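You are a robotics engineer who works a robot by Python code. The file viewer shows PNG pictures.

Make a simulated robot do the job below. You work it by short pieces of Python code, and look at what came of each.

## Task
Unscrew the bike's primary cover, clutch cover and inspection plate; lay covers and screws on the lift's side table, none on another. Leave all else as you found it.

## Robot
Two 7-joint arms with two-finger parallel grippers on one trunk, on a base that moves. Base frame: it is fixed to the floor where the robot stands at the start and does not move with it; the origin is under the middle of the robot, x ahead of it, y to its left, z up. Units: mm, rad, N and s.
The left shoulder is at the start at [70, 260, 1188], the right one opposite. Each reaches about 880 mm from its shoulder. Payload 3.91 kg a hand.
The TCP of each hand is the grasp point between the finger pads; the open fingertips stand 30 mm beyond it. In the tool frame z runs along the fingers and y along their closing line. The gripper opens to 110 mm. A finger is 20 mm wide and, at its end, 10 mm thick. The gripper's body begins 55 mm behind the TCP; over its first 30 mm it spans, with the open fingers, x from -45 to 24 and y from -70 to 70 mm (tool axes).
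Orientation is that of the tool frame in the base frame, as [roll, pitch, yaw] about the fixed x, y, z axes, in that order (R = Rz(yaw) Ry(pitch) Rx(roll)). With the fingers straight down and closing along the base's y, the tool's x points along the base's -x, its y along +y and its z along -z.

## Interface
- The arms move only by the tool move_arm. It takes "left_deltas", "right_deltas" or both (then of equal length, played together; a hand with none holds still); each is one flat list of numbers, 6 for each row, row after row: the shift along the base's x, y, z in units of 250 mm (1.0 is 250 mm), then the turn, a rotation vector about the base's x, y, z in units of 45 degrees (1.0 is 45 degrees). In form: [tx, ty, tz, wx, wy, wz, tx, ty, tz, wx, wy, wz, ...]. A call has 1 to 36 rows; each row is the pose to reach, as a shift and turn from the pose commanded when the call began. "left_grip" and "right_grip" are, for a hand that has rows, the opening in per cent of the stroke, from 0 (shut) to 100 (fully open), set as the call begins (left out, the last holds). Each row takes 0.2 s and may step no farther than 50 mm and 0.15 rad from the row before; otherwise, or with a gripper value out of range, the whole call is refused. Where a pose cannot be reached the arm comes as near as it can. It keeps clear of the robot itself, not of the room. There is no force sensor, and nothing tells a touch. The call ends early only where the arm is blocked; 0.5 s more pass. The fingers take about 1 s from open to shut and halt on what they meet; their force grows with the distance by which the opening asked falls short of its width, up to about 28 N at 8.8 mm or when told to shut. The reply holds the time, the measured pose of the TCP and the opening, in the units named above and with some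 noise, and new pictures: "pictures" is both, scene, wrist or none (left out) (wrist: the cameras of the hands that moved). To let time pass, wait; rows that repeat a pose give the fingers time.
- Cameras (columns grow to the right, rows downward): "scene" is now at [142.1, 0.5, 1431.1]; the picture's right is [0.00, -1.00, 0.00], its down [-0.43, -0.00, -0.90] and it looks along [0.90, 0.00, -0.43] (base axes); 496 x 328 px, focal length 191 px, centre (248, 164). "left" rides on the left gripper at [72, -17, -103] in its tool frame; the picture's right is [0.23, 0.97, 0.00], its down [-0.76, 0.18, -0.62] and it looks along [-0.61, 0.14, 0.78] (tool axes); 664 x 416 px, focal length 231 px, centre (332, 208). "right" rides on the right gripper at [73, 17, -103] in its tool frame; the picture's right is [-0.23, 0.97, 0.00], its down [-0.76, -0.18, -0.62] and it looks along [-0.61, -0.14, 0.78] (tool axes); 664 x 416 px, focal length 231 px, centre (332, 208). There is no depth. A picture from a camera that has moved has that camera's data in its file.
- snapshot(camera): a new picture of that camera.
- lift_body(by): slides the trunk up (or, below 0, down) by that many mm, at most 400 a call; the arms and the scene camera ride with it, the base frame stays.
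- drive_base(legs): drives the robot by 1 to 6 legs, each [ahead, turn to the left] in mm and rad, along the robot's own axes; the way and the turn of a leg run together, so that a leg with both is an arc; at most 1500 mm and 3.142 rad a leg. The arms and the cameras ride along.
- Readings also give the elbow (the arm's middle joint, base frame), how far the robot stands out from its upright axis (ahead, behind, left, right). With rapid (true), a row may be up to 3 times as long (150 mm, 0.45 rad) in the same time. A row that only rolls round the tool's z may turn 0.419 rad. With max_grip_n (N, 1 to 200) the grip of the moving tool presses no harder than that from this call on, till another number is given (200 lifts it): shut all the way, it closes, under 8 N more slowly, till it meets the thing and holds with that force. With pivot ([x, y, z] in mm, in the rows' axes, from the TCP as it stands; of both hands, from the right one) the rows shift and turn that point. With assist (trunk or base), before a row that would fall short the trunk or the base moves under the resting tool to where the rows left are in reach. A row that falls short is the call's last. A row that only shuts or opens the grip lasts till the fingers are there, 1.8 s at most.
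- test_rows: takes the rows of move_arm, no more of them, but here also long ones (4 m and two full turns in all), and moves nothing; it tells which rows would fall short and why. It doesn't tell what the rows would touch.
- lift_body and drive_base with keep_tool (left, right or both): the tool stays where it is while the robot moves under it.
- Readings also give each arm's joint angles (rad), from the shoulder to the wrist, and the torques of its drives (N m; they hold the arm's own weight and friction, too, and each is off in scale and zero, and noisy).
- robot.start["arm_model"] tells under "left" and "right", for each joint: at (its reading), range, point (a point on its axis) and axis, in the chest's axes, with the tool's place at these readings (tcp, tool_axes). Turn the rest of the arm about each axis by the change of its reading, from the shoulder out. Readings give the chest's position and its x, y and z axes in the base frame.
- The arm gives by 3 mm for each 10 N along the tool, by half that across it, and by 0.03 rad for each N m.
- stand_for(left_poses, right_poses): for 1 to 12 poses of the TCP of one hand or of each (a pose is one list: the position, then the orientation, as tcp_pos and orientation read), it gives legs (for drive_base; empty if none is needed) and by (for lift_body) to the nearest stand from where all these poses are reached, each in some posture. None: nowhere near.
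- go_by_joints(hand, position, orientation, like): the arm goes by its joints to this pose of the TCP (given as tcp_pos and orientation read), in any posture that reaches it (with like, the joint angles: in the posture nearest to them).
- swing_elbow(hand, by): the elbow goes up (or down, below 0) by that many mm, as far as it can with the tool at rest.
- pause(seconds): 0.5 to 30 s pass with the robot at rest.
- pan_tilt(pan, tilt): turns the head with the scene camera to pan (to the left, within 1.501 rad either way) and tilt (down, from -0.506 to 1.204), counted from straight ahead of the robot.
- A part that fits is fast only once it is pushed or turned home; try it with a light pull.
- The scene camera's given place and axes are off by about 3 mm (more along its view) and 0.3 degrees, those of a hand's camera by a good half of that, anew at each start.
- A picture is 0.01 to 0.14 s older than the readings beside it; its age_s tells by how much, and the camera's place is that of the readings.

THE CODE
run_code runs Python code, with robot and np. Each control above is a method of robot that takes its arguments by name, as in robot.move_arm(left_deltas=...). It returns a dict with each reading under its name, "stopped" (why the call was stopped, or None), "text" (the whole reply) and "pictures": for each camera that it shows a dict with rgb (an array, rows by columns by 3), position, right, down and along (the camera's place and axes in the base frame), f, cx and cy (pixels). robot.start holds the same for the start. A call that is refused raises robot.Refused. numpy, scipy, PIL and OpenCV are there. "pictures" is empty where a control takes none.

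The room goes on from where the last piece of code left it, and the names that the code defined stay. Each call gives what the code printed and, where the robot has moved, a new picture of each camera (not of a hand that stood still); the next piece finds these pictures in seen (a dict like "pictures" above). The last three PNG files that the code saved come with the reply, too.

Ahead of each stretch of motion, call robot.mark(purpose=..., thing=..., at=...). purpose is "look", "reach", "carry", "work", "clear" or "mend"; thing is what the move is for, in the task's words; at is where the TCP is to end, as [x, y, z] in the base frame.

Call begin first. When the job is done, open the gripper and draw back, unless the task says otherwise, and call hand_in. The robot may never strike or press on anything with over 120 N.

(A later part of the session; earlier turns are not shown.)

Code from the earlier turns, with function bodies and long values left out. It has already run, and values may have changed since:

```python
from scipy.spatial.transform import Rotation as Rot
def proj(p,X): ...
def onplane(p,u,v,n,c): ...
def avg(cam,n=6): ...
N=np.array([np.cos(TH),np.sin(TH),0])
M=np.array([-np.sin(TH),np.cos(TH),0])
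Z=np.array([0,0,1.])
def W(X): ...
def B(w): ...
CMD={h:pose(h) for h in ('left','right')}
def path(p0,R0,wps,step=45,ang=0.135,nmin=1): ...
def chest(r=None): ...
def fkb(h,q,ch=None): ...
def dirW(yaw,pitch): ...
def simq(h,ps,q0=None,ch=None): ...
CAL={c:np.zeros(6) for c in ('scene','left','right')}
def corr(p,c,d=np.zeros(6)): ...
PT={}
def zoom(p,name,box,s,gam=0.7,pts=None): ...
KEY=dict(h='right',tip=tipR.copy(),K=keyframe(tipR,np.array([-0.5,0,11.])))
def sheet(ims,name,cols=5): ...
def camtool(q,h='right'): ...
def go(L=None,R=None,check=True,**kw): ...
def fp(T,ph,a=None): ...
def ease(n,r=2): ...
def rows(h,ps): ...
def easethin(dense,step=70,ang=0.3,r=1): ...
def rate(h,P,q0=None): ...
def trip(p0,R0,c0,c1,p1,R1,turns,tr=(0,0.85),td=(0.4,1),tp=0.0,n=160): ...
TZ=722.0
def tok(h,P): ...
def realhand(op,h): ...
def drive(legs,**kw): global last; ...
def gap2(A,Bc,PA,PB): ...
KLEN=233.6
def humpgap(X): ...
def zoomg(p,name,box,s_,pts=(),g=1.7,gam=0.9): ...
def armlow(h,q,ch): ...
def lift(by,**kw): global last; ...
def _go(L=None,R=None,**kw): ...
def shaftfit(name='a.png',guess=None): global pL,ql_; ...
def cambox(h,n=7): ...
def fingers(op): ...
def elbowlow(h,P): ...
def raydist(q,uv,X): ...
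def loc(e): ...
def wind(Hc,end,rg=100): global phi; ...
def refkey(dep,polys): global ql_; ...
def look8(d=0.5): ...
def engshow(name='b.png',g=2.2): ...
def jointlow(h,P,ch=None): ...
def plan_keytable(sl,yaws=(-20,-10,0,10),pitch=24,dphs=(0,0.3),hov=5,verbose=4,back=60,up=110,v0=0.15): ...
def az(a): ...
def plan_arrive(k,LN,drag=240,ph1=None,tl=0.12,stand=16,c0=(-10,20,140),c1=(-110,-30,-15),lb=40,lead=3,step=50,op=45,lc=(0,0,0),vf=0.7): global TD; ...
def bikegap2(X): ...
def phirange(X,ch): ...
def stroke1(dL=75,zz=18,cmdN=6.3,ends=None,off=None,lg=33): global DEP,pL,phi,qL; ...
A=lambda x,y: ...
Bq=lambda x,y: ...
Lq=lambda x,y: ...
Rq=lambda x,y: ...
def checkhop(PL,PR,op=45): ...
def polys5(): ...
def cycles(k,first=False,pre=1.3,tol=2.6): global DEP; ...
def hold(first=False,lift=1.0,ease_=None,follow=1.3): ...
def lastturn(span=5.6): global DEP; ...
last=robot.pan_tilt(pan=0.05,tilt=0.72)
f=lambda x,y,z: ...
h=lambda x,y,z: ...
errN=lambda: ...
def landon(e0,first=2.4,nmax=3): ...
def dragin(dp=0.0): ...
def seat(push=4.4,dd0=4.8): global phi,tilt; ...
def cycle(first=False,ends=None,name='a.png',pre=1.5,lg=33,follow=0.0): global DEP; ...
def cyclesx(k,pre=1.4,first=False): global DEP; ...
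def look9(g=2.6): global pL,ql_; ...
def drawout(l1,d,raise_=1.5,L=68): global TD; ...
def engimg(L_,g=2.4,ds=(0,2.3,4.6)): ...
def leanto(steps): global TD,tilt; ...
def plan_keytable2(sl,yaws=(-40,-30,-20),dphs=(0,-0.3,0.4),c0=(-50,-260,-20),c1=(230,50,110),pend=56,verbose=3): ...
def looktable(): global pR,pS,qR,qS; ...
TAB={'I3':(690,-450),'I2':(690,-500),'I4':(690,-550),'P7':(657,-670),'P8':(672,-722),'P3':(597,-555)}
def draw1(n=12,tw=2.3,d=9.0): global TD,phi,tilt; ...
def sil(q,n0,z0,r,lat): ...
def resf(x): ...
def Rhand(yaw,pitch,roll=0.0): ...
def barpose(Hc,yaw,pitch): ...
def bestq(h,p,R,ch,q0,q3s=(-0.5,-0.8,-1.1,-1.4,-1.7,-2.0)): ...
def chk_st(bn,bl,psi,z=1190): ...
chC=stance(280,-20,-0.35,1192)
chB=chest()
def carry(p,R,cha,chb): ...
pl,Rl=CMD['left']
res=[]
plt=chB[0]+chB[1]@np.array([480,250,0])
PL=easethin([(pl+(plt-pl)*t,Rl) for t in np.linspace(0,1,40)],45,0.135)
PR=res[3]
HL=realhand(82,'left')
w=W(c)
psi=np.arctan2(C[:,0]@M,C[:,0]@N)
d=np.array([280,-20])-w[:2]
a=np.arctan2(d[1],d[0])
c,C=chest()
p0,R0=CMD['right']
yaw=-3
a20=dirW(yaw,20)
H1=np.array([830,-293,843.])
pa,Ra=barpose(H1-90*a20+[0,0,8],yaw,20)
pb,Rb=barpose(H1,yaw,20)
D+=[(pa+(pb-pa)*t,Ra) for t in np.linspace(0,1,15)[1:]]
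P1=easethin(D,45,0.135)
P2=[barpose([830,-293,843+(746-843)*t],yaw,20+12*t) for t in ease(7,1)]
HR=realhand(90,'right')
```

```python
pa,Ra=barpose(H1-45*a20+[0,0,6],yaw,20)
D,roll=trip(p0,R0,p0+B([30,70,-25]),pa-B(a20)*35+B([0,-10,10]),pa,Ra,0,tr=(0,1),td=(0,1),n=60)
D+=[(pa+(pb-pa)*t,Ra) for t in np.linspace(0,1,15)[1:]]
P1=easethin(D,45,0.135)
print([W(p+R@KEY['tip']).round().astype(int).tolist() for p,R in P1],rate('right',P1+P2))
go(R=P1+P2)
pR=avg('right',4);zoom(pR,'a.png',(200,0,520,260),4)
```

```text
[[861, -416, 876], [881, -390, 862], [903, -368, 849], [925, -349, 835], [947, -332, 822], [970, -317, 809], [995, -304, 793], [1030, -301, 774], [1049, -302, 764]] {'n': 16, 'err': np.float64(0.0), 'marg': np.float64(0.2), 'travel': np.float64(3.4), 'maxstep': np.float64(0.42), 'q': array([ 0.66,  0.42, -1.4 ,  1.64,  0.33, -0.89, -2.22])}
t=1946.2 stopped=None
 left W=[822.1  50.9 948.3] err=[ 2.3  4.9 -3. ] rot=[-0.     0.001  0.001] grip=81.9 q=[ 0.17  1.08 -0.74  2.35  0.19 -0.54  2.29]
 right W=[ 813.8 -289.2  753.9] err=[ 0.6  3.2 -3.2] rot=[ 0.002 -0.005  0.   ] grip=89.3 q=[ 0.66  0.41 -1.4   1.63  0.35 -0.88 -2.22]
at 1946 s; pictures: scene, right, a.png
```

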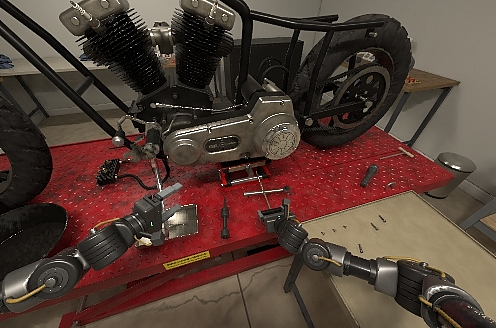

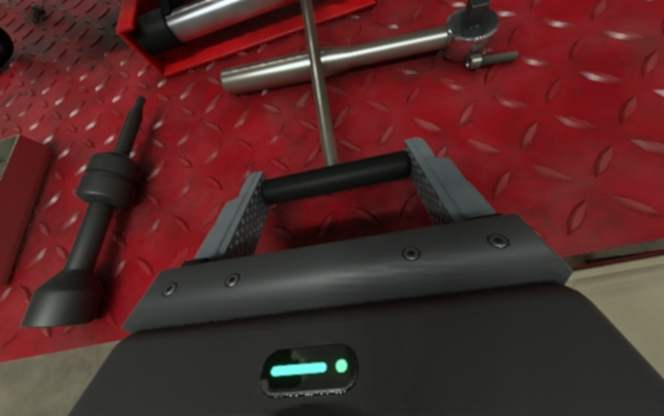

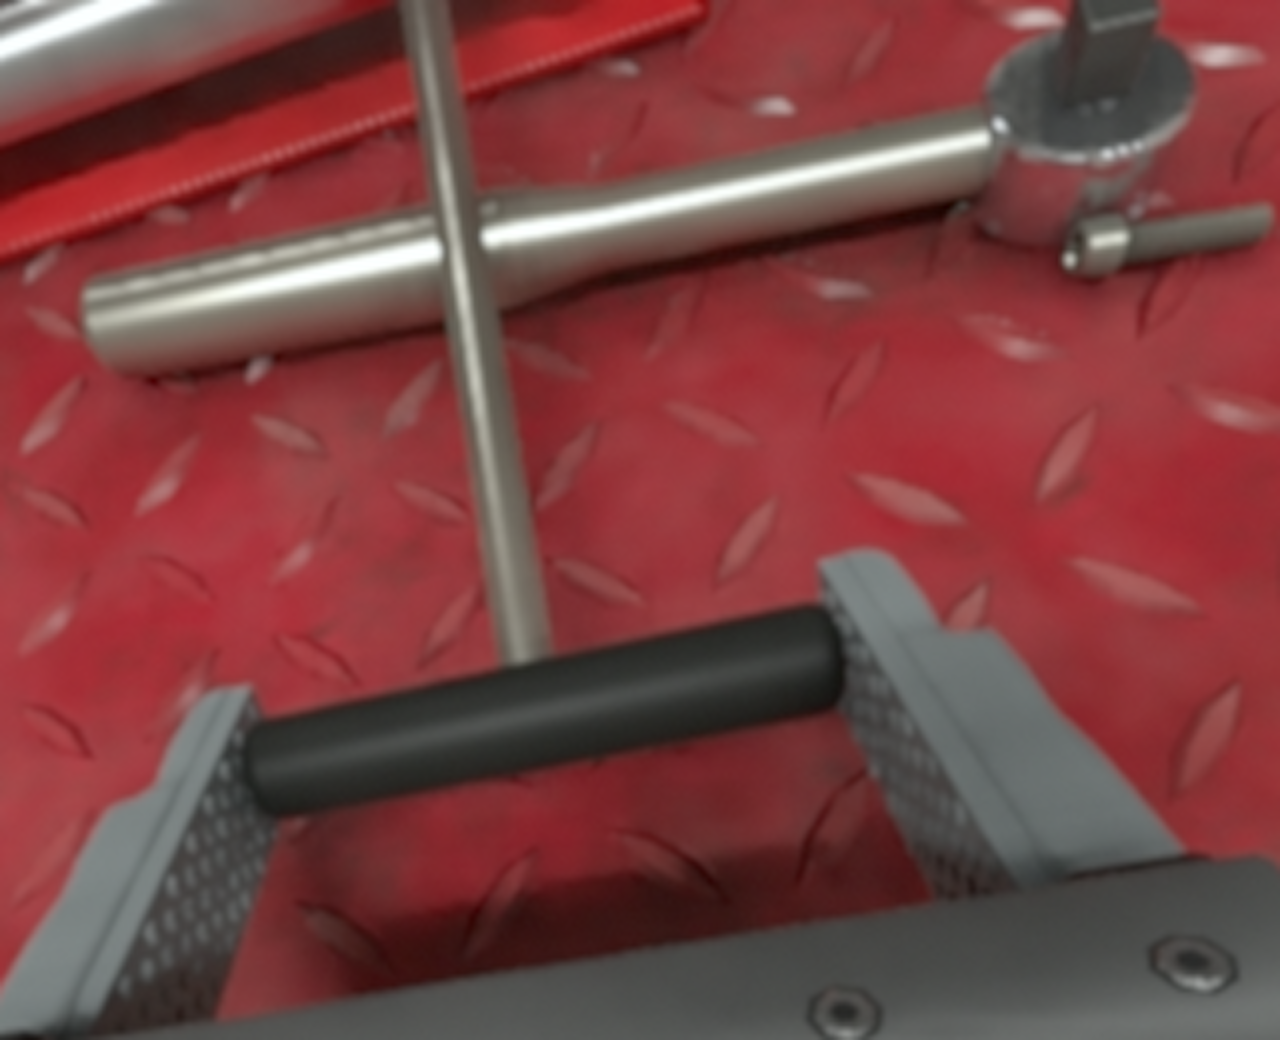

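```python
def resync(h,n=12):
    q=avg(h,n);p,R=camtool(q,h);U,_,Vt=np.linalg.svd(R);R=U@Vt;d=p-CMD[h][0];print('resync',h,W(d).round(1),Rot.from_matrix(R@CMD[h][1].T).as_rotvec().round(4));CMD[h]=(p,CMD[h][1]);return q
print(CAL.keys() if hasattr(CAL,'keys') else CAL)
pR=resync('right');resync('left')
qR=corr(pR,CAL['right'])
for z in (724,725.5):
    print([W(onplane(qR,u,v,Z,z)).round(1) for u,v in ((468.6,62.5),(517.5,54.2))])
print('bar',W(CMD['right'][0]+CMD['right'][1]@KEY['ctr']).round(1))
print([W(onplane(qR,u,v,Z,z)).round(1) for u,v,z in ((472.5,23.5,742),(446,22,742),(498.5,20,742),(471,39,742),(222,80,730.5))])
```

```text
dict_keys(['scene', 'left', 'right'])
resync right [-0.6  0.2 -1. ] [-0.002 -0.007 -0.   ]
resync left [ 2.3  4.7 -1.5] [-0.002  0.001  0.   ]
[array([ 908. , -405.6,  724. ]), array([ 902.3, -437.7,  724. ])]
[array([ 906.5, -404.5,  725.5]), array([ 900.9, -436.3,  725.5])]
bar [ 829.4 -292.8  745. ]
[array([ 923.1, -407.7,  742. ]), array([ 932.6, -392.8,  742. ]), array([ 918.7, -423.3,  742. ]), array([ 909.6, -401.7,  742. ]), array([ 965.9, -205. ,  730.5])]
at 1946 s; pictures: none, as the robot has not moved
```

```python
p0,R0=CMD['right']
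go(R=[(p0-4*Z,R0),(p0-8*Z,R0)],quiet=True)
robot.mark(purpose='clear',thing='black hex key',at=[float(x) for x in p0+50*Z])
go(R=[CMD['right']],rg=100,quiet=True)
def fpose(n_,l_,z_,yaw,pitch): R=Rhand(yaw,pitch);return B([n_,l_,z_])-30*R[:,2],R
p0,R0=CMD['right'];p1,R1=fpose(900,-421.5,748,-8,77)
D,roll=trip(p0,R0,p0+B([-10,0,70]),p1+B([-25,10,50]),p1,R1,0,tr=(0.1,1),td=(0.15,0.95),n=80);P=easethin(D,45,0.135)
HR=realhand(100,'right')
print(rate('right',P),tok('right',P),jointlow('right',P),[int(humpgap(W(p+HR@R.T)).min()) for p,R in P],[int(W(p+HR@R.T)[:,2].min()) for p,R in P])
pR=avg('right',3);zoom(pR,'a.png',(180,0,540,260),3)
```

```text
{'n': 8, 'err': np.float64(0.0), 'marg': np.float64(0.17), 'travel': np.float64(3.1), 'maxstep': np.float64(0.48), 'q': array([ 1.13,  0.07, -0.71,  0.46, -1.08, -0.85, -1.94])} True [917. 841.] [130, 119, 95, 68, 40, 19, 17, 18] [745, 769, 775, 777, 776, 773, 762, 745]
at 1948 s; pictures: scene, right, a.png
```

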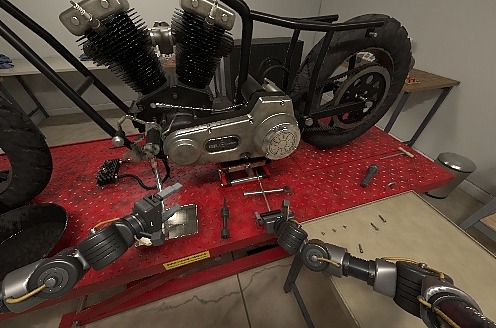

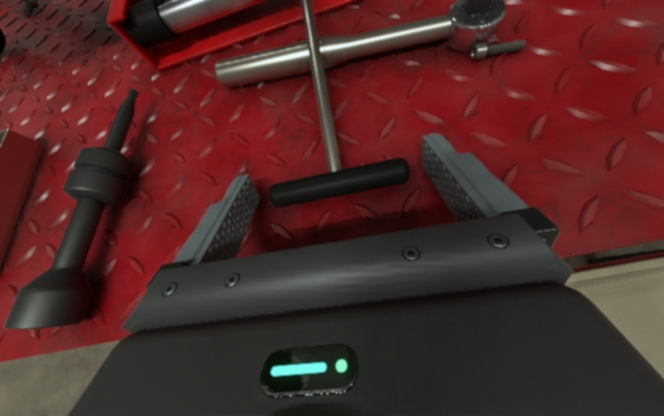

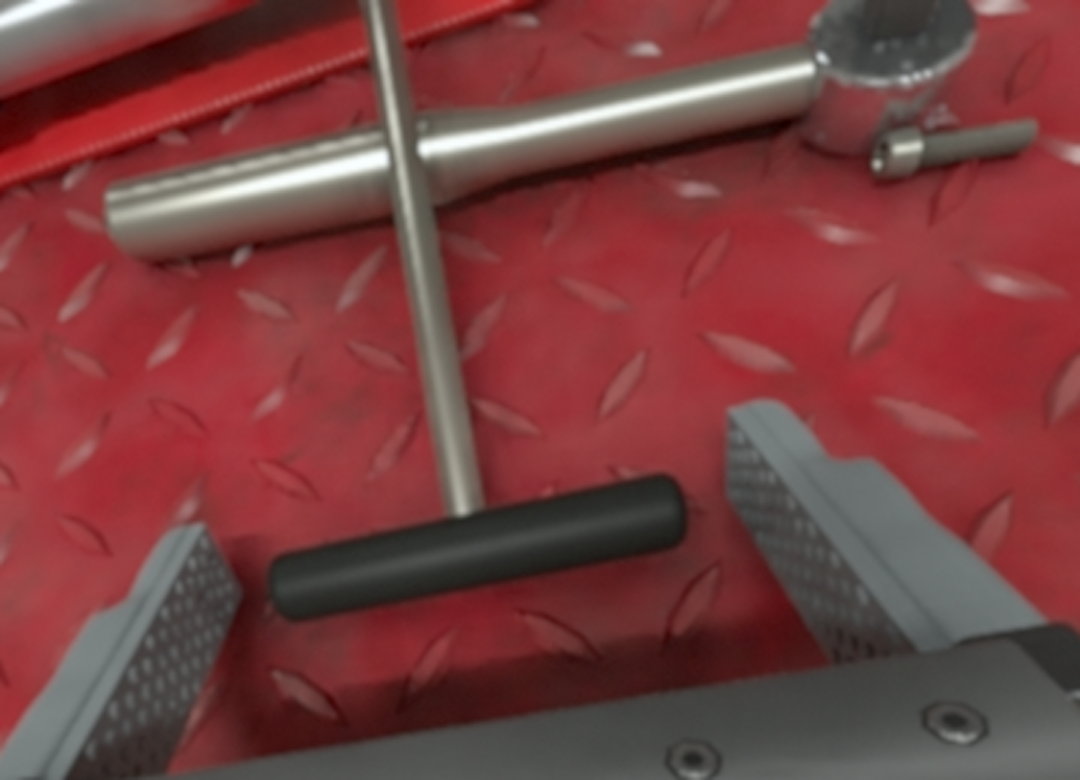

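```python
p1,R1=fpose(898,-421.5,757,-8,77)
D,roll=trip(p0,R0,p0+B([-10,0,70]),p1+B([-30,10,35]),p1,R1,0,tr=(0.1,1),td=(0.15,0.95),n=80);P=easethin(D,45,0.135)
Pd=[fpose(902,-421.5,721,-8,77)]
print(rate('right',P+Pd),robot.test_rows(right_deltas=rows('right',P+Pd))['text'][:400])
robot.mark(purpose='reach',thing='screw P5',at=[float(x) for x in Pd[0][0]])
go(R=P)
pR=avg('right',8);qR=corr(pR,CAL['right']);pts=[proj(qR,B(x)) for x in ([907.5,-405,725],[902.8,-438.5,723.5])];print(pts)
zoom(pR,'a.png',(240,90,460,260),5,pts=pts)
```

```text
{'n': 9, 'err': np.float64(0.0), 'marg': np.float64(0.16), 'travel': np.float64(3.4), 'maxstep': np.float64(0.48), 'q': array([ 1.13,  0.03, -0.71,  0.33, -0.95, -0.8 , -2.07])} every row is in reach
t=1950.0 stopped=None
 left W=[822.1  50.8 948.3] err=[-0.   0.1 -1.5] rot=[-0.     0.001  0.001] grip=81.9 q=[ 0.17  1.08 -0.74  2.35  0.19 -0.54  2.29]
 right W=[ 890.2 -419.7  785.5] err=[-1.1  0.9 -0.7] rot=[ 0.002  0.001 -0.002] grip=109.9 q=[ 1.13  0.09 -0.71  0.52 -1.15 -0.87 -1.86]
[array([311.399, 151.371]), array([355.003, 141.031])]
at 1950 s; pictures: scene, right, a.png
```

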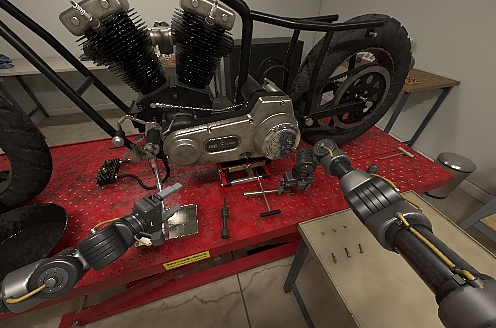

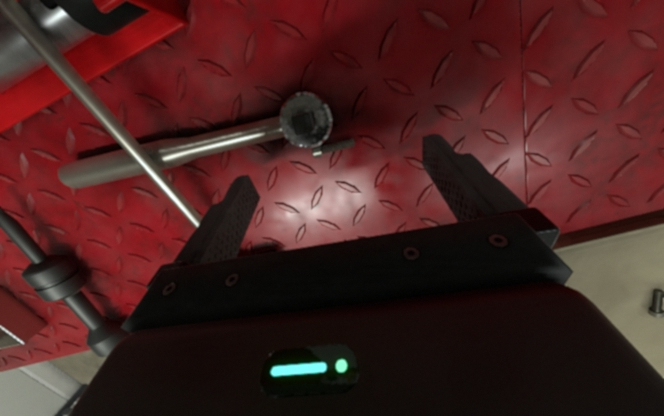

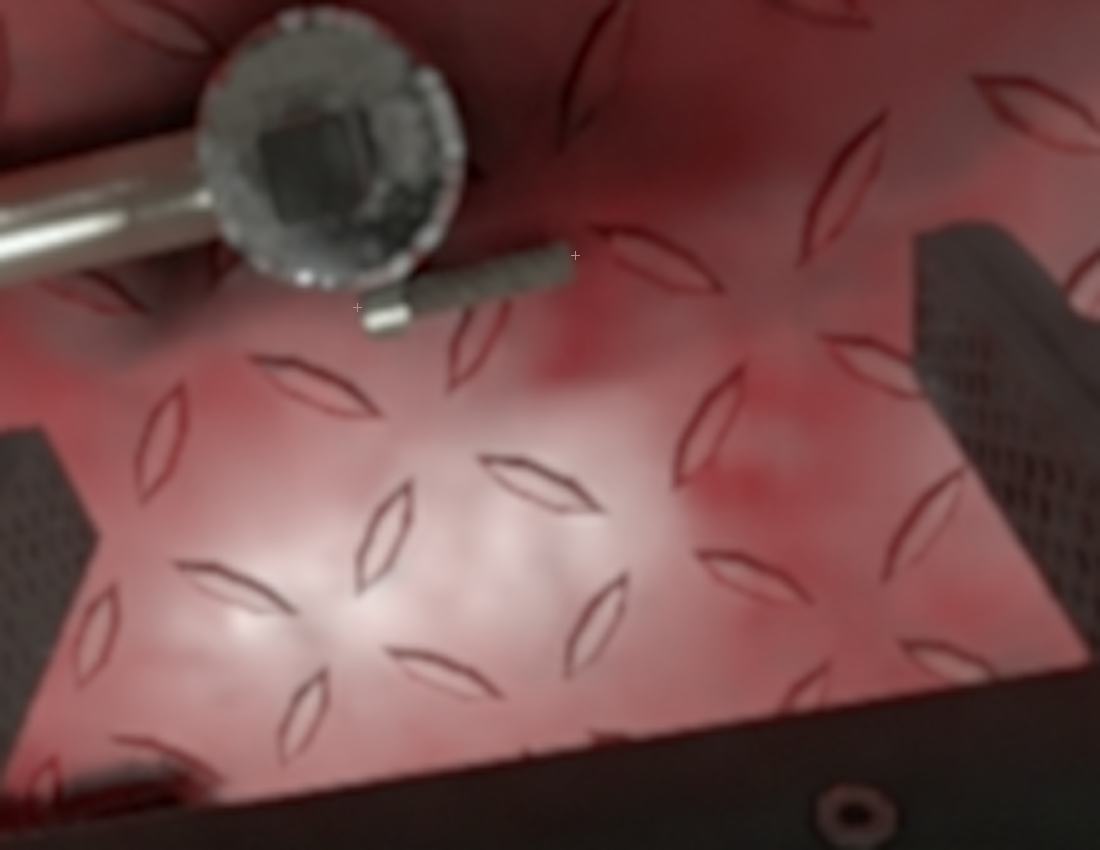

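```python
print([W(onplane(qR,u,v,Z,741)).round(1) for u,v in ((306,120),(306,148),(280,121),(333,120))])
P=[fpose(899,-421.5,748,-8,77),fpose(900,-421.5,740,-8,77),fpose(901,-421.5,732,-8,77),fpose(901.5,-421.5,727,-8,77),fpose(902,-421.5,723.5,-8,77)]
go(R=P,rg=42)
def herr(h='right',n=12):
    q=avg(h,n);p,R=camtool(q,h);return W(p-CMD[h][0]),q
e,pR=herr();print(e.round(1),last['right_joint torques']);zoomg(pR,'a.png',(260,110,440,250),6,g=1.8)
```

```text
[array([ 930.1, -413.3,  741. ]), array([ 913.4, -405.8,  741. ]), array([ 935.7, -396.8,  741. ]), array([ 923.7, -429.8,  741. ])]
t=1951.5 stopped=None
 left W=[822.2  51.  948.3] err=[ 0.   0.3 -1.5] rot=[-0.     0.001  0.001] grip=81.9 q=[ 0.17  1.08 -0.74  2.35  0.19 -0.54  2.29]
 right W=[ 894.9 -418.5  751.8] err=[-0.4  2.1 -0.9] rot=[ 0.002  0.001 -0.004] grip=46.2 q=[ 1.13  0.04 -0.74  0.35 -0.98 -0.8  -2.03]
[-0.4 -1.2  0.3] [19.91, -1.47, 0.52, 4.85, 0.7, 0.13, 0.29]
at 1951 s; pictures: scene, right, a.png
```

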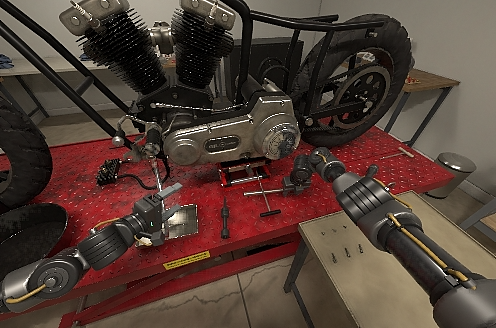

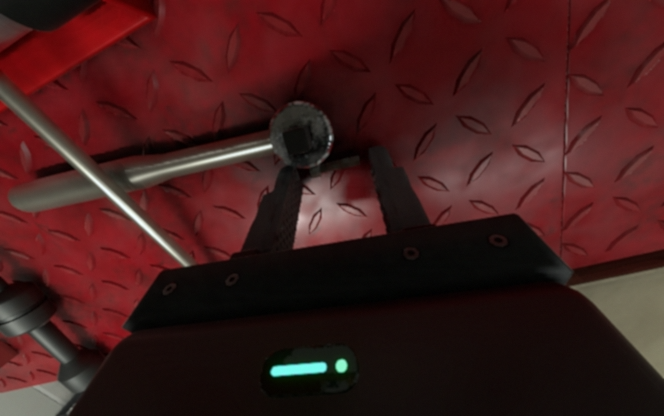

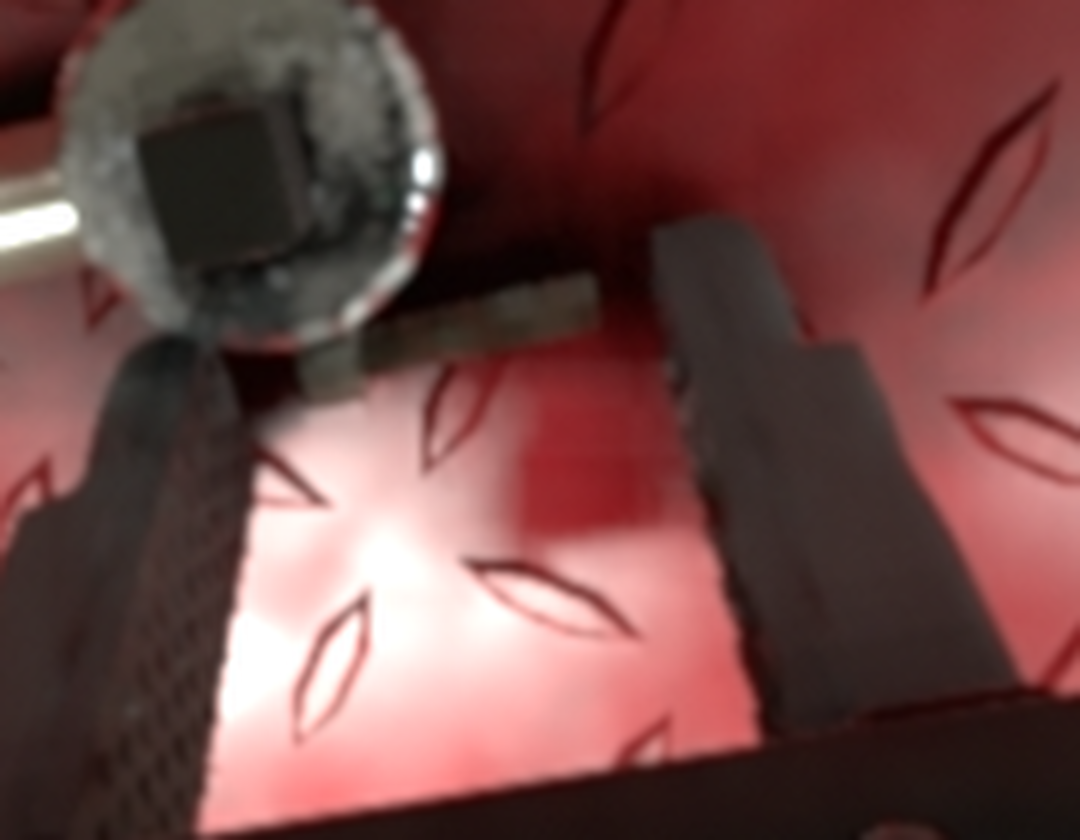

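```python
go(R=[fpose(902,-421.5,722,-8,77)],quiet=True)
e,_=herr();print(e.round(1),last['right_joint torques'])
go(R=[CMD['right']],rg=0,quiet=True);w=last['right_gripper_width'];print('grip',w)
if 28<w<37:
    robot.mark(purpose='carry',thing='screw P5',at=[float(x) for x in B([600,-625,755])])
    go(R=[fpose(900,-421.5,728,-8,77),fpose(894,-421.5,745,-8,77)])
pR=avg('right',5);zoomg(pR,'a.png',(260,110,440,250),6,g=1.8)
```

```text
[-0.5 -1.4  1.5] [19.61, -1.24, 0.42, 3.95, 0.63, -0.05, 0.29]
grip 31.2
t=1953.7 stopped=None
 left W=[822.3  51.  948.3] err=[ 0.1  0.3 -1.5] rot=[-0.     0.001  0.001] grip=81.9 q=[ 0.17  1.08 -0.74  2.35  0.19 -0.54  2.29]
 right W=[ 886.4 -419.8  772.8] err=[-0.9  0.8 -1.4] rot=[-0.002  0.003 -0.002] grip=31.2 q=[ 1.11  0.09 -0.74  0.53 -1.13 -0.85 -1.85]
at 1954 s; pictures: scene, right, a.png
```

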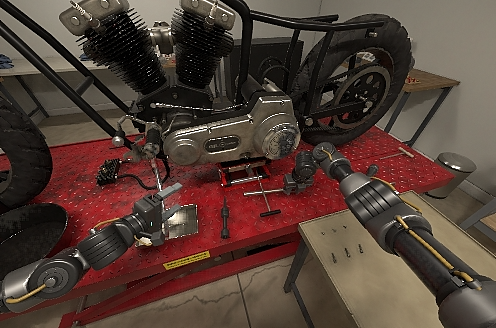

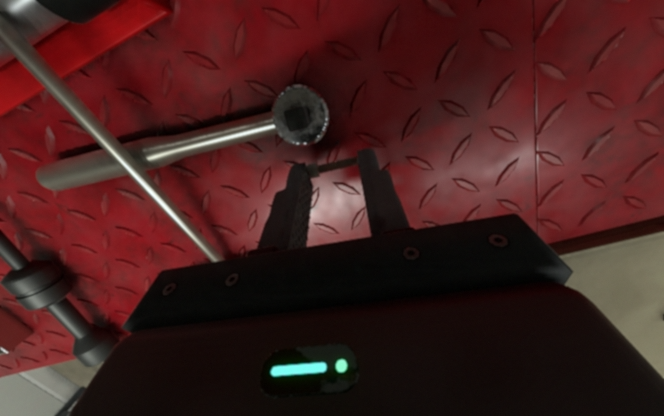

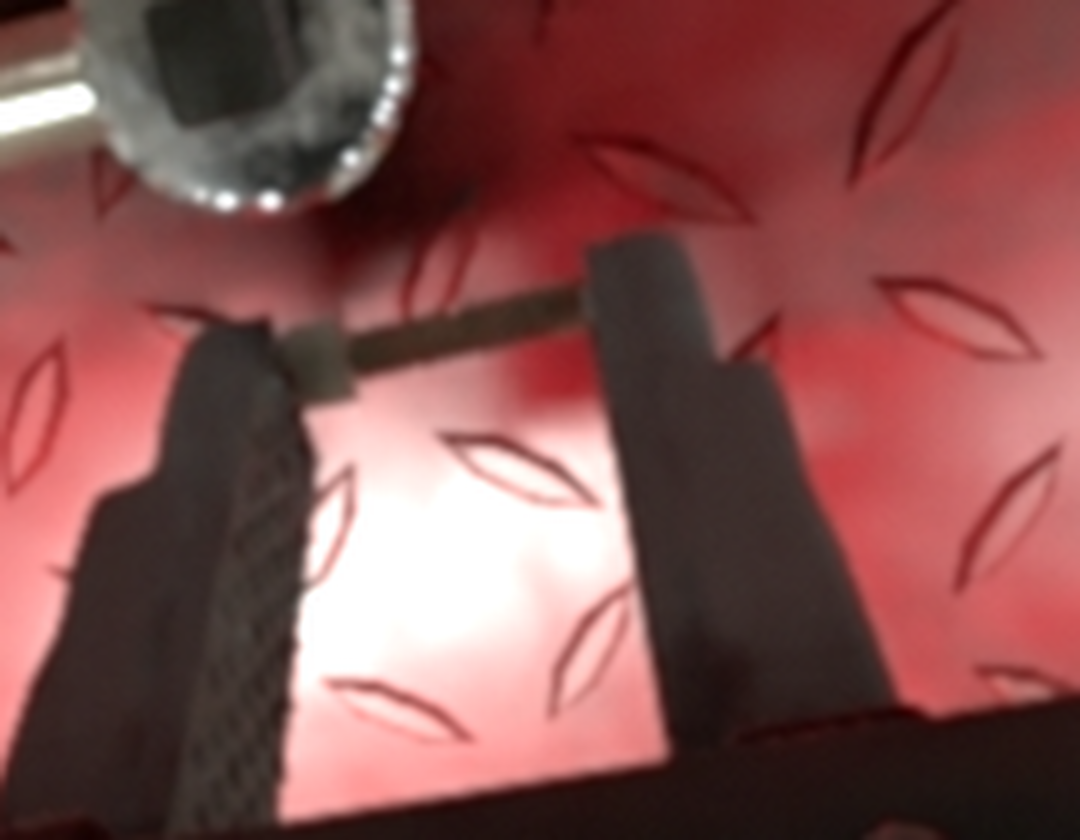

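```python
p0,R0=CMD['right'];p1,R1=fpose(600,-622,738,-25,77)
D,roll=trip(p0,R0,p0+B([-70,-10,50]),p1+B([30,20,75]),p1,R1,0,tr=(0.1,1),td=(0.15,0.95),n=80);P=easethin(D,45,0.135)
HR=realhand(32,'right')
print(rate('right',P),tok('right',P),jointlow('right',P),[int(humpgap(W(p+HR@R.T)).min()) for p,R in P],[int(W(p+HR@R.T)[:,2].min()) for p,R in P])
go(R=P)
pR=avg('right',4);qR=corr(pR,CAL['right']);zoom(pR,'a.png',(100,0,600,280),2,pts=[proj(qR,B([v[0],v[1],725])) for v in TAB.values()]);print(TAB)
```

```text
{'n': 10, 'err': np.float64(0.0), 'marg': np.float64(0.0), 'travel': np.float64(2.4), 'maxstep': np.float64(0.35), 'q': array([ 0.86,  1.04, -1.09,  1.65, -1.23, -0.46, -1.07])} True [1018.  899.] [38, 56, 91, 131, 173, 216, 249, 282, 312, 324] [753, 767, 777, 782, 785, 785, 781, 771, 752, 735]
t=1957.1 stopped=None
 left W=[822.   50.8 948.3] err=[-0.1  0.1 -1.5] rot=[-0.     0.001  0.001] grip=81.9 q=[ 0.17  1.08 -0.74  2.35  0.19 -0.54  2.29]
 right W=[ 593.6 -616.   768.5] err=[-0.3  3.2  1.3] rot=[-0.001  0.003 -0.003] grip=31.2 q=[ 1.12  1.07 -1.5   1.68 -1.07 -0.38 -0.98]
{'I3': (690, -450), 'I2': (690, -500), 'I4': (690, -550), 'P7': (657, -670), 'P8': (672, -722), 'P3': (597, -555), 'P4': (597, -497), 'P2': (597, -437)}
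at 1957 s; pictures: scene, right, a.png
```

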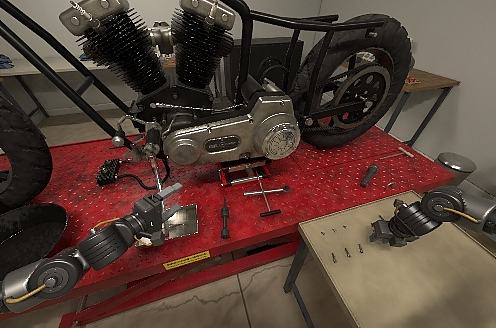

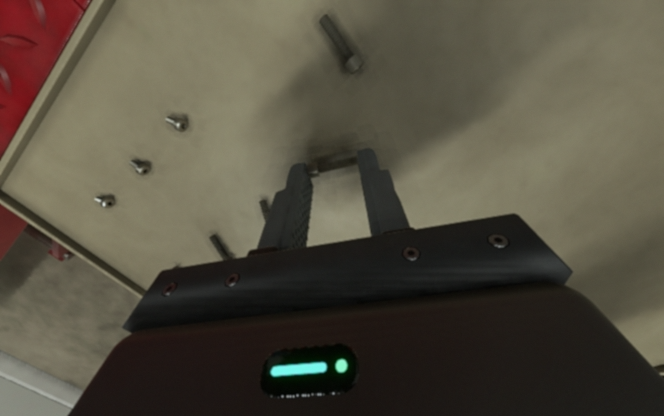

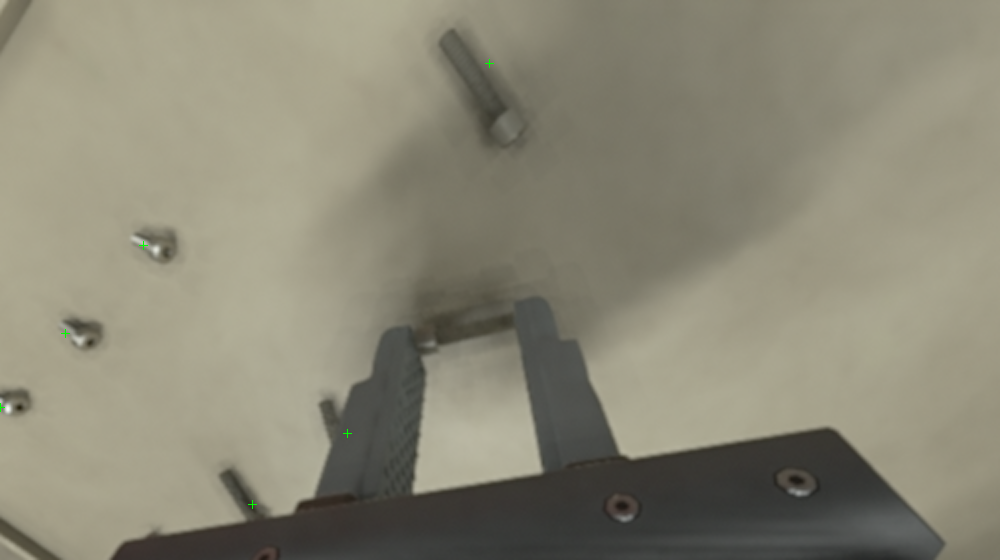

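```python
go(R=[fpose(600,-622,730,-25,77),fpose(600,-622,725.5,-25,77)],quiet=True)
e,_=herr();print(e.round(1),last['right_joint torques'])
go(R=[fpose(600,-622,724,-25,77)],quiet=True)
e,_=herr();print(e.round(1),last['right_joint torques'])
robot.mark(purpose='clear',thing='screw P5',at=[float(x) for x in B([600,-622,800])])
go(R=[CMD['right']],rg=40,quiet=True)
TAB['P5']=(603,-623)
pR=avg('right',3);zoomg(pR,'a.png',(260,110,440,250),4,g=1.3)
PT['P6']=B([972.5,-357.5,1141]);p0,R0=CMD['right'];HR=realhand(40,'right');PL6=[]
for ph in (-np.pi,-2.6,-2.2):
    p1,R1=fp(PT['P6']-14*N,ph)
    D,roll=trip(p0,R0,p0+B([0,0,170]),p1-B([110,15,20]),p1,R1,0,tr=(0.1,0.9),td=(0.1,0.85),n=80);P=easethin(D,45,0.135)
    print(ph,round(roll,2),rate('right',P),tok('right',P),jointlow('right',P),[int(humpgap(W(p+HR@R.T)).min()) for p,R in P][-8:]);PL6.append(P)
```

```text
[-2.3  1.   1.2] [12.07, 5.64, 5.09, 1.29, 0.77, -0.15, 0.26]
[-1.2  0.1  1.4] [11.88, 5.13, 4.99, 0.94, 0.78, -0.13, 0.25]
-3.141592653589793 -0.35 {'n': 16, 'err': np.float64(0.0), 'marg': np.float64(0.2), 'travel': np.float64(3.2), 'maxstep': np.float64(0.29), 'q': array([ 1.18,  0.51, -1.19,  1.77,  0.09, -0.82, -2.01])} True [1056.  907.] [160, 137, 114, 87, 56, 31, 30, 17]
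-2.6 0.19 {'n': 16, 'err': np.float64(0.0), 'marg': np.float64(0.2), 'travel': np.float64(3.1), 'maxstep': np.float64(0.27), 'q': array([ 1.15,  0.5 , -1.14,  1.77,  0.08, -0.82, -1.5 ])} True [1049.  907.] [158, 135, 112, 87, 59, 30, 21, 17]
-2.2 0.59 {'n': 16, 'err': np.float64(0.0), 'marg': np.float64(0.2), 'travel': np.float64(3.1), 'maxstep': np.float64(0.26), 'q': array([ 1.13,  0.49, -1.11,  1.77,  0.06, -0.82, -1.13])} True [1043.  907.] [157, 135, 113, 89, 61, 26, 12, 10]
at 1959 s; pictures: scene, right, a.png
```

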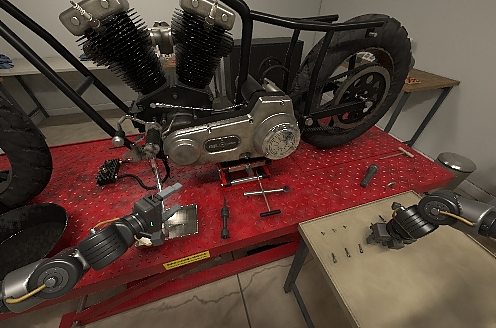

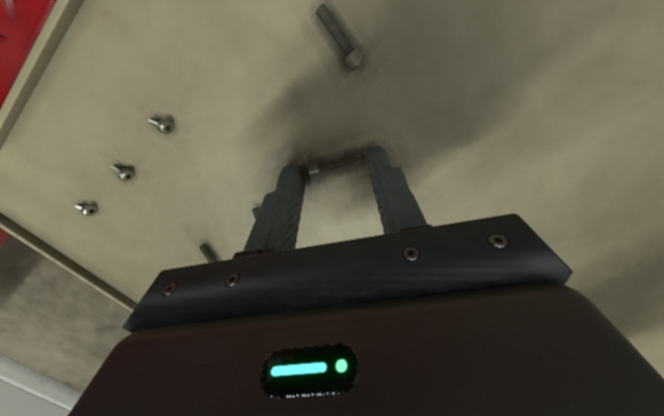

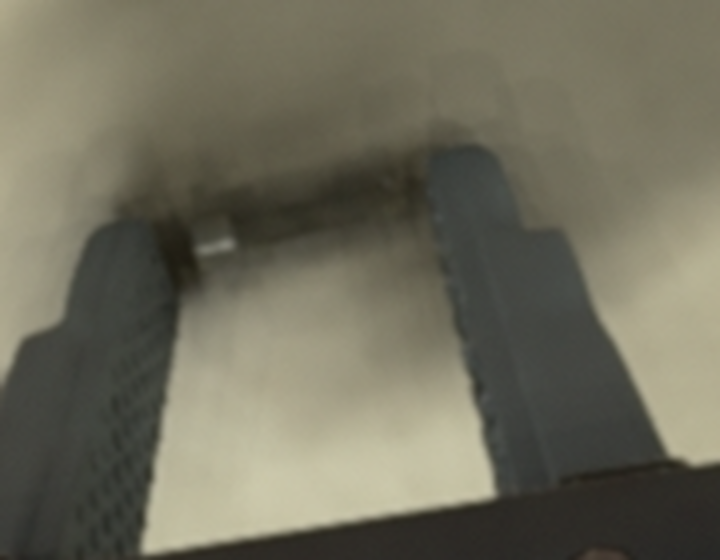

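```python
CUR='P6';phi=-np.pi
robot.mark(purpose='reach',thing='screw P6',at=[float(x) for x in PT['P6']-27*N])
go(R=PL6[0])
pR=avg('right',8);qR=corr(pR,CAL['right']);u=proj(qR,PT['P6']);print(u)
zoom(pR,'a.png',(290,100,390,200),9,pts=[u])
```

```text
t=1962.6 stopped=None
 left W=[822.   50.7 948.3] err=[-0.1  0.  -1.5] rot=[-0.     0.001  0.001] grip=81.9 q=[ 0.16  1.08 -0.74  2.35  0.19 -0.54  2.29]
 right W=[ 928.5 -357.7 1140.1] err=[-0.  -0.2 -0.9] rot=[ 0.    -0.002 -0.004] grip=43.6 q=[ 1.16  0.5  -1.17  1.77  0.1  -0.83 -2.05]
[335.054 159.207]
at 1963 s; pictures: scene, right, a.png
```

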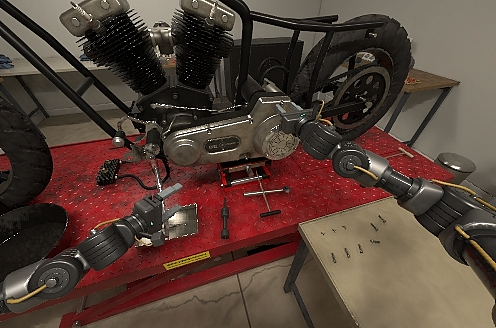

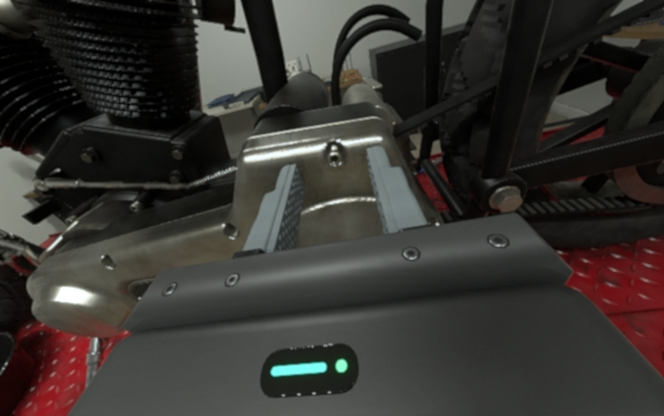

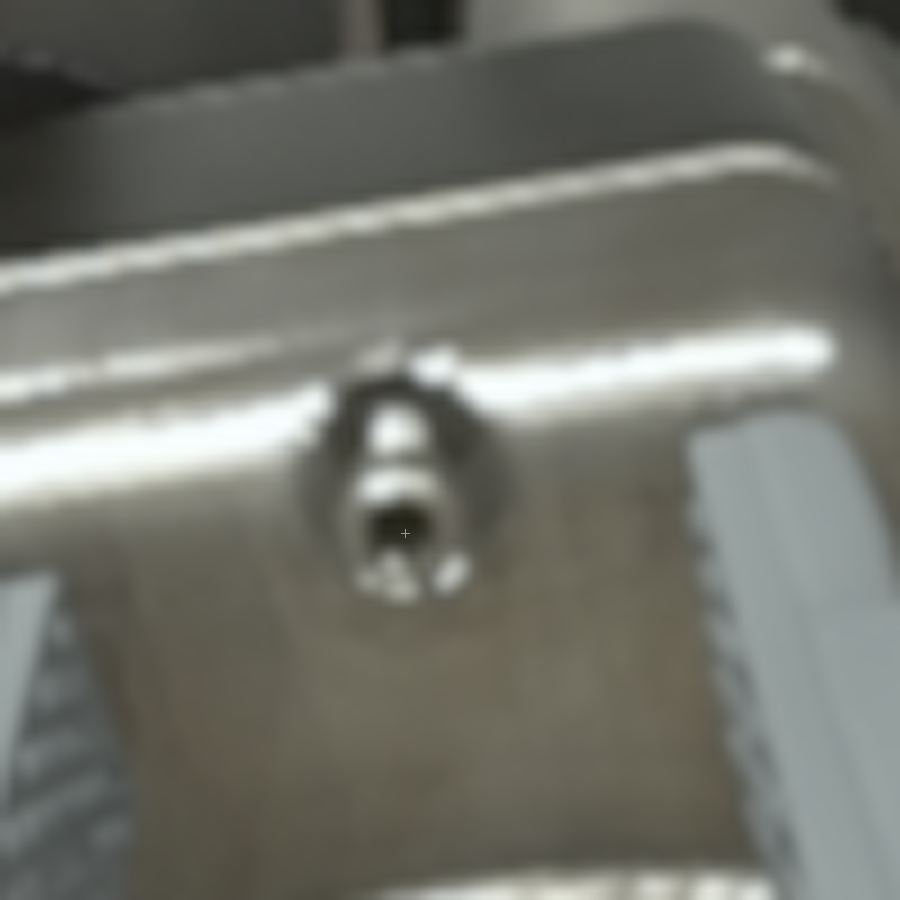

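```python
T6=B([976.0,-358.0,1142.3])
go(R=[fp(T6-11*N,phi),fp(T6-7*N,phi),fp(T6-3*N,phi),fp(T6-1*N,phi),fp(T6,phi)],rg=18,quiet=True)
e,pR=herr();print(e.round(1),last['right_joint torques']);im1=zoomg(pR,None,(300,120,380,200),6,g=1.0)
go(R=[CMD['right']],rg=0,quiet=True);w=last['right_gripper_width'];print('grip',w)
pR=avg('right',4);im2=zoomg(pR,None,(300,120,380,200),6,g=1.0)
if 7.5<w<10.8:
    robot.mark(purpose='carry',thing='screw P6',at=[float(x) for x in B([650,-790,750])])
    go(R=[fp(T6-d*N,phi) for d in (2,5,9)],quiet=True);e,pR=herr();print(e.round(1),last['right_gripper_width'])
im3=zoomg(pR,None,(300,120,380,200),6,g=1.0);sheet([im1,im2,im3],'a.png',3)
```

```text
[0.7 0.3 0.6] [18.28, -0.78, 6.32, 2.51, 2.36, 0.43, 0.28]
grip 8.3
[ 0.6 -0.9 -0.2] 8.3
at 1966 s; pictures: scene, right, a.png
```

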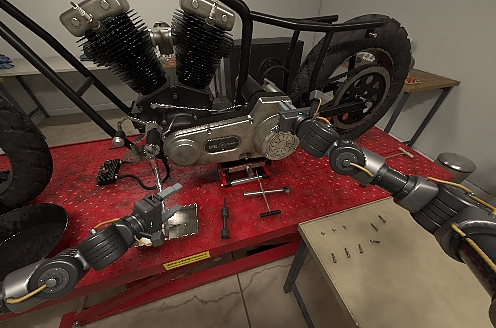

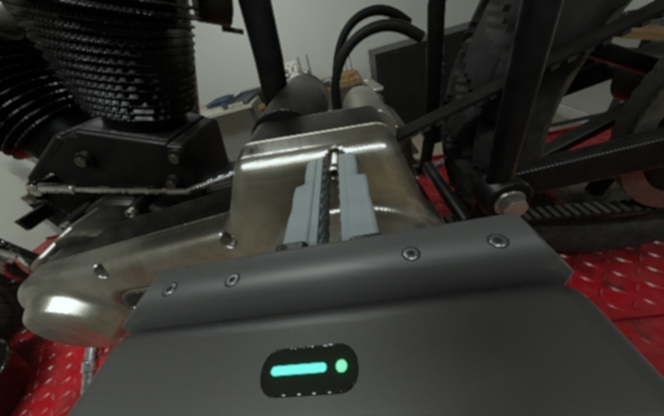

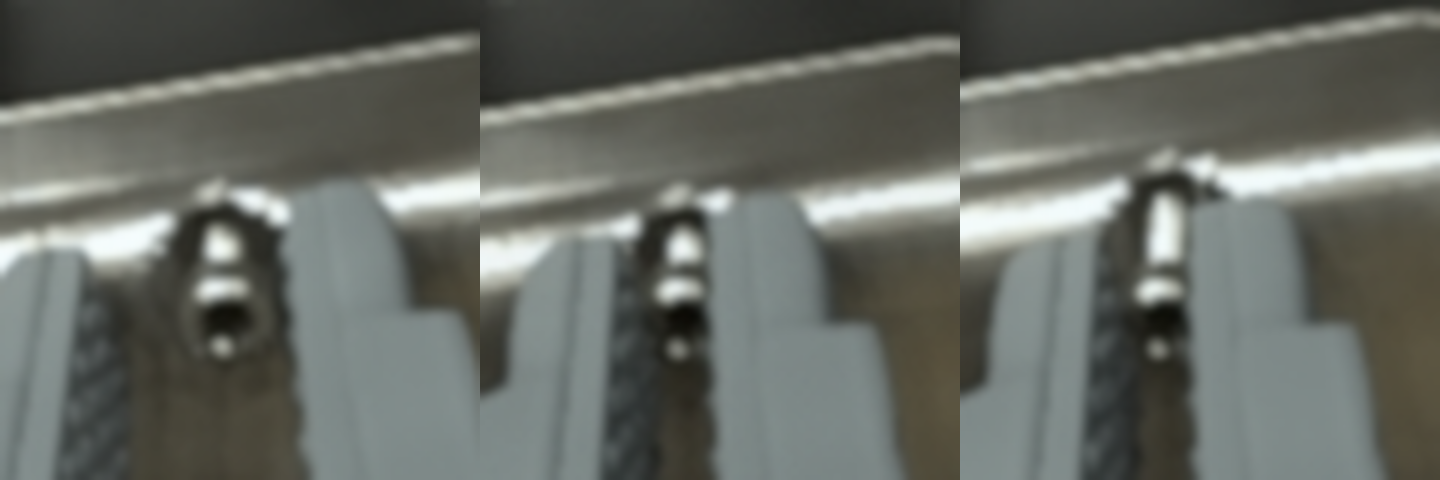

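```python
def totable(sl,yaw,pitch,h,out=(8,18,32),op=10,turns=0,c0=110,show_=True,step=45,ang=0.135):
    p0,R0=CMD['right'];P0_=[(p0-d*N,R0) for d in out];p0=P0_[-1][0];p1,R1=fpose(sl[0],sl[1],TZ+h,yaw,pitch)
    D,roll=trip(p0,R0,p0-c0*N,p1+B([0,30,130]),p1,R1,turns,tr=(0.05,0.9),td=(0.15,0.9),n=80);P=P0_+easethin(D,step,ang)
    HR=realhand(op,'right')
    if show_: print(round(roll,2),rate('right',P),tok('right',P),jointlow('right',P),'hump',[int(humpgap(W(p+HR@R.T)).min()) for p,R in P][:12])
    return P
P=totable((705,-625),-5,45,36,c0=150)
HR=realhand(10,'right');assert min(humpgap(W(p+HR@R.T)).min() for p,R in P)>8
go(R=P)
pR=avg('right',4);qR=corr(pR,CAL['right']);p,R=CMD['right'];zoom(pR,'a.png',(280,90,400,210),7,pts=[proj(qR,p+R@[0,0,30+d]) for d in (0,20,30)])
```

```text
0.04 {'n': 16, 'err': np.float64(0.0), 'marg': np.float64(0.29), 'travel': np.float64(2.3), 'maxstep': np.float64(0.16), 'q': array([ 0.87,  1.12, -1.41,  1.64, -0.27, -0.33, -1.69])} True [1048.  875.] hump [17, 27, 38, 41, 59, 85, 112, 132, 152, 174, 201, 232]
t=1969.3 stopped=None
 left W=[822.3  51.2 948.3] err=[ 0.2  0.5 -1.5] rot=[-0.     0.001  0.001] grip=81.9 q=[ 0.17  1.08 -0.74  2.36  0.18 -0.55  2.3 ]
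 right W=[ 684.5 -619.1  777.6] err=[ 0.7  4.  -1.6] rot=[ 0.002 -0.002  0.002] grip=8.3 q=[ 0.88  1.12 -1.41  1.66 -0.28 -0.34 -1.69]
at 1969 s; pictures: scene, right, a.png
```

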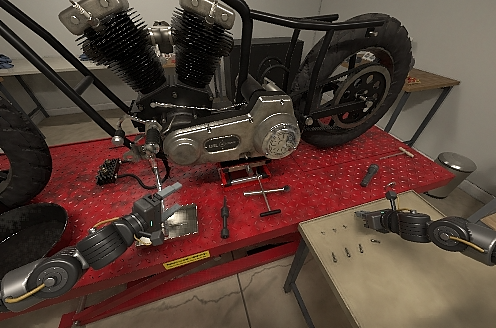

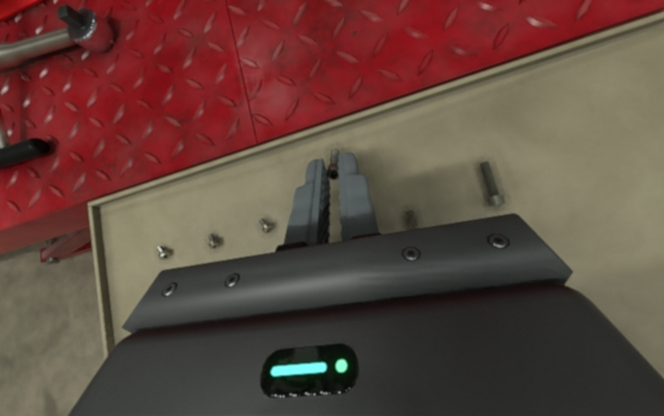

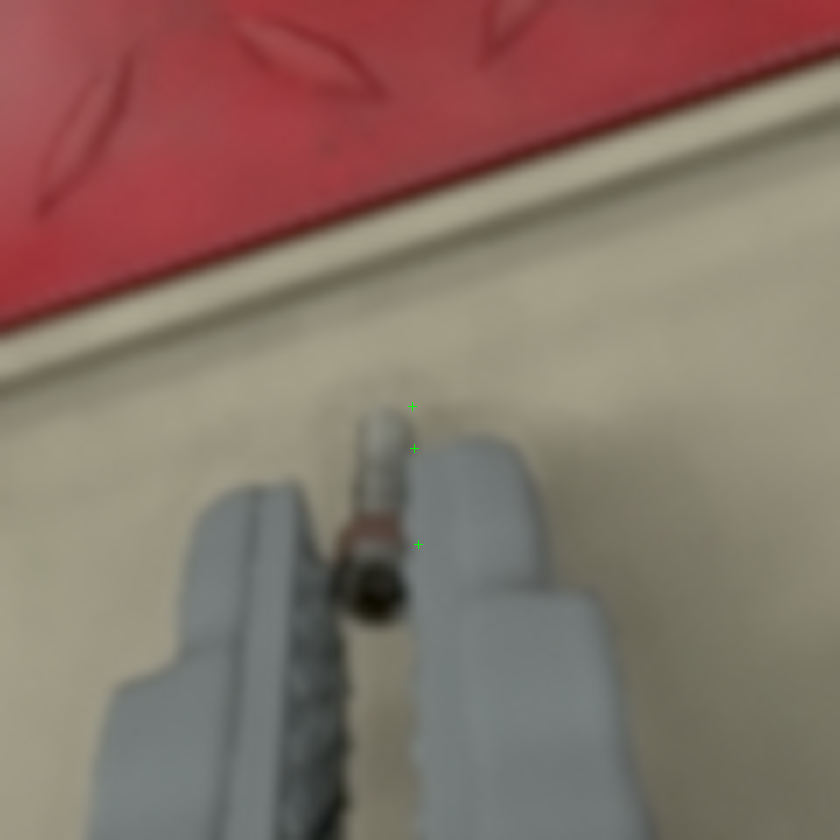

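```python
def laylong(sl,yaw,pitch=45):
    d=dirW(yaw,0);P=[fpose(sl[0]-b*d[0],sl[1]-b*d[1],TZ+h,yaw,pitch) for b,h in ((0,28),(0,22),(3,17),(6,12),(7.5,8.5),(8,7.2))]
    go(R=P,quiet=True);e,p_=herr();print(e.round(1),last['right_gripper_width'],last['right_joint torques']);im=zoomg(p_,None,(290,100,390,200),5,g=1.1)
    robot.mark(purpose='clear',thing='screw '+CUR,at=[float(x) for x in CMD['right'][0]+80*Z])
    go(R=[CMD['right']],rg=17,quiet=True);TAB[CUR]=(sl[0]+6,sl[1]);sheet([im,zoomg(avg('right',3),None,(290,100,390,200),5,g=1.1)],'a.png',2)
laylong((705,-625),-5)
CUR='C1';p0,R0=CMD['right'];HR=realhand(18,'right');PLc=[]
for ph,tn in ((-np.pi,0),(np.pi,1),(2.6,1)):
    p1,R1=fp(PT['C1']-14*N,ph)
    D,roll=trip(p0,R0,p0+B([-20,0,140]),p1-B([90,15,0]),p1,R1,tn,tr=(0.15,1),td=(0.1,0.7),n=80);P=easethin(D,60,0.36)
    print(ph,round(roll,2),rate('right',P),jointlow('right',P),[int(humpgap(W(p+HR@R.T)).min()) for p,R in P][-8:]);PLc.append(P)
for k in ('C1','C2','C3'): print(k,phirange(PT[k]+KLEN*N,chest()))
```

```text
[-3.   1.  -0.2] 8.2 [10.17, 9.03, 4.66, 1.62, 1.74, 0.13, 0.27]
-3.141592653589793 -0.04 {'n': 10, 'err': np.float64(0.0), 'marg': np.float64(0.41), 'travel': np.float64(2.4), 'maxstep': np.float64(0.29), 'q': array([ 0.79,  0.39, -1.29,  1.78,  0.66, -0.68, -2.56])} [935. 872.] [251, 211, 169, 135, 106, 78, 36, 12]
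3.141592653589793 6.25 {'n': 20, 'err': np.float64(0.0), 'marg': np.float64(0.0), 'travel': np.float64(6.1), 'maxstep': np.float64(0.34), 'q': array([ 0.26, -0.28, -0.11,  1.81, -0.19, -0.57,  3.  ])} [837. 875.] [105, 91, 76, 61, 45, 31, 18, 12]
2.6 5.71 {'n': 19, 'err': np.float64(0.0), 'marg': np.float64(0.35), 'travel': np.float64(5.2), 'maxstep': np.float64(0.33), 'q': array([ 0.41,  0.11, -0.62,  1.8 ,  0.23, -0.57,  2.8 ])} [852. 874.] [109, 96, 80, 65, 48, 33, 18, 12]
C1 ['q3 -0.6 phi -3.21..2.79 q5 0.20 el [-364  859]', 'q3 -1.0 phi -3.48..2.52 q5 0.45 el [-444  904]', 'q3 -1.4 phi -3.71..2.29 q5 0.66 el [-492  964]', 'q3 -1.8 phi -3.94..2.06 q5 0.84 el [-510 1032]', 'q3 -2.2 phi -4.19..1.81 q5 0.98 el [-500 1102]', 'q3 -2.5 phi -4.47..1.53 q5 1.07 el [-464 1163]']
C2 ['q3 -0.6 phi -3.56..2.44 q5 0.04 el [-471  895]', 'q3 -1.0 phi -3.79..2.21 q5 0.28 el [-529  948]', 'q3 -1.4 phi -3.99..2.01 q5 0.48 el [-561 1005]', 'q3 -1.8 phi -4.18..1.82 q5 0.66 el [-573 1062]', 'q3 -2.2 phi -4.38..1.62 q5 0.82 el [-564 1119]', 'q3 -2.5 phi -4.59..1.41 q5 0.96 el [-537 1168]']
C3 ['q3 -0.6 phi -3.53..2.47 q5 0.02 el [-450  914]', 'q3 -1.0 phi -3.79..2.21 q5 0.23 el [-522  979]', 'q3 -1.4 phi -4.02..1.98 q5 0.39 el [-559 1051]', 'q3 -1.8 phi -4.24..1.76 q5 0.53 el [-568 1125]', 'q3 -2.2 phi -4.48..1.52 q5 0.66 el [-553 1201]', 'q3 -2.5 phi -4.74..1.26 q5 0.76 el [-511 1267]']
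at 1972 s; pictures: scene, right, a.png
```

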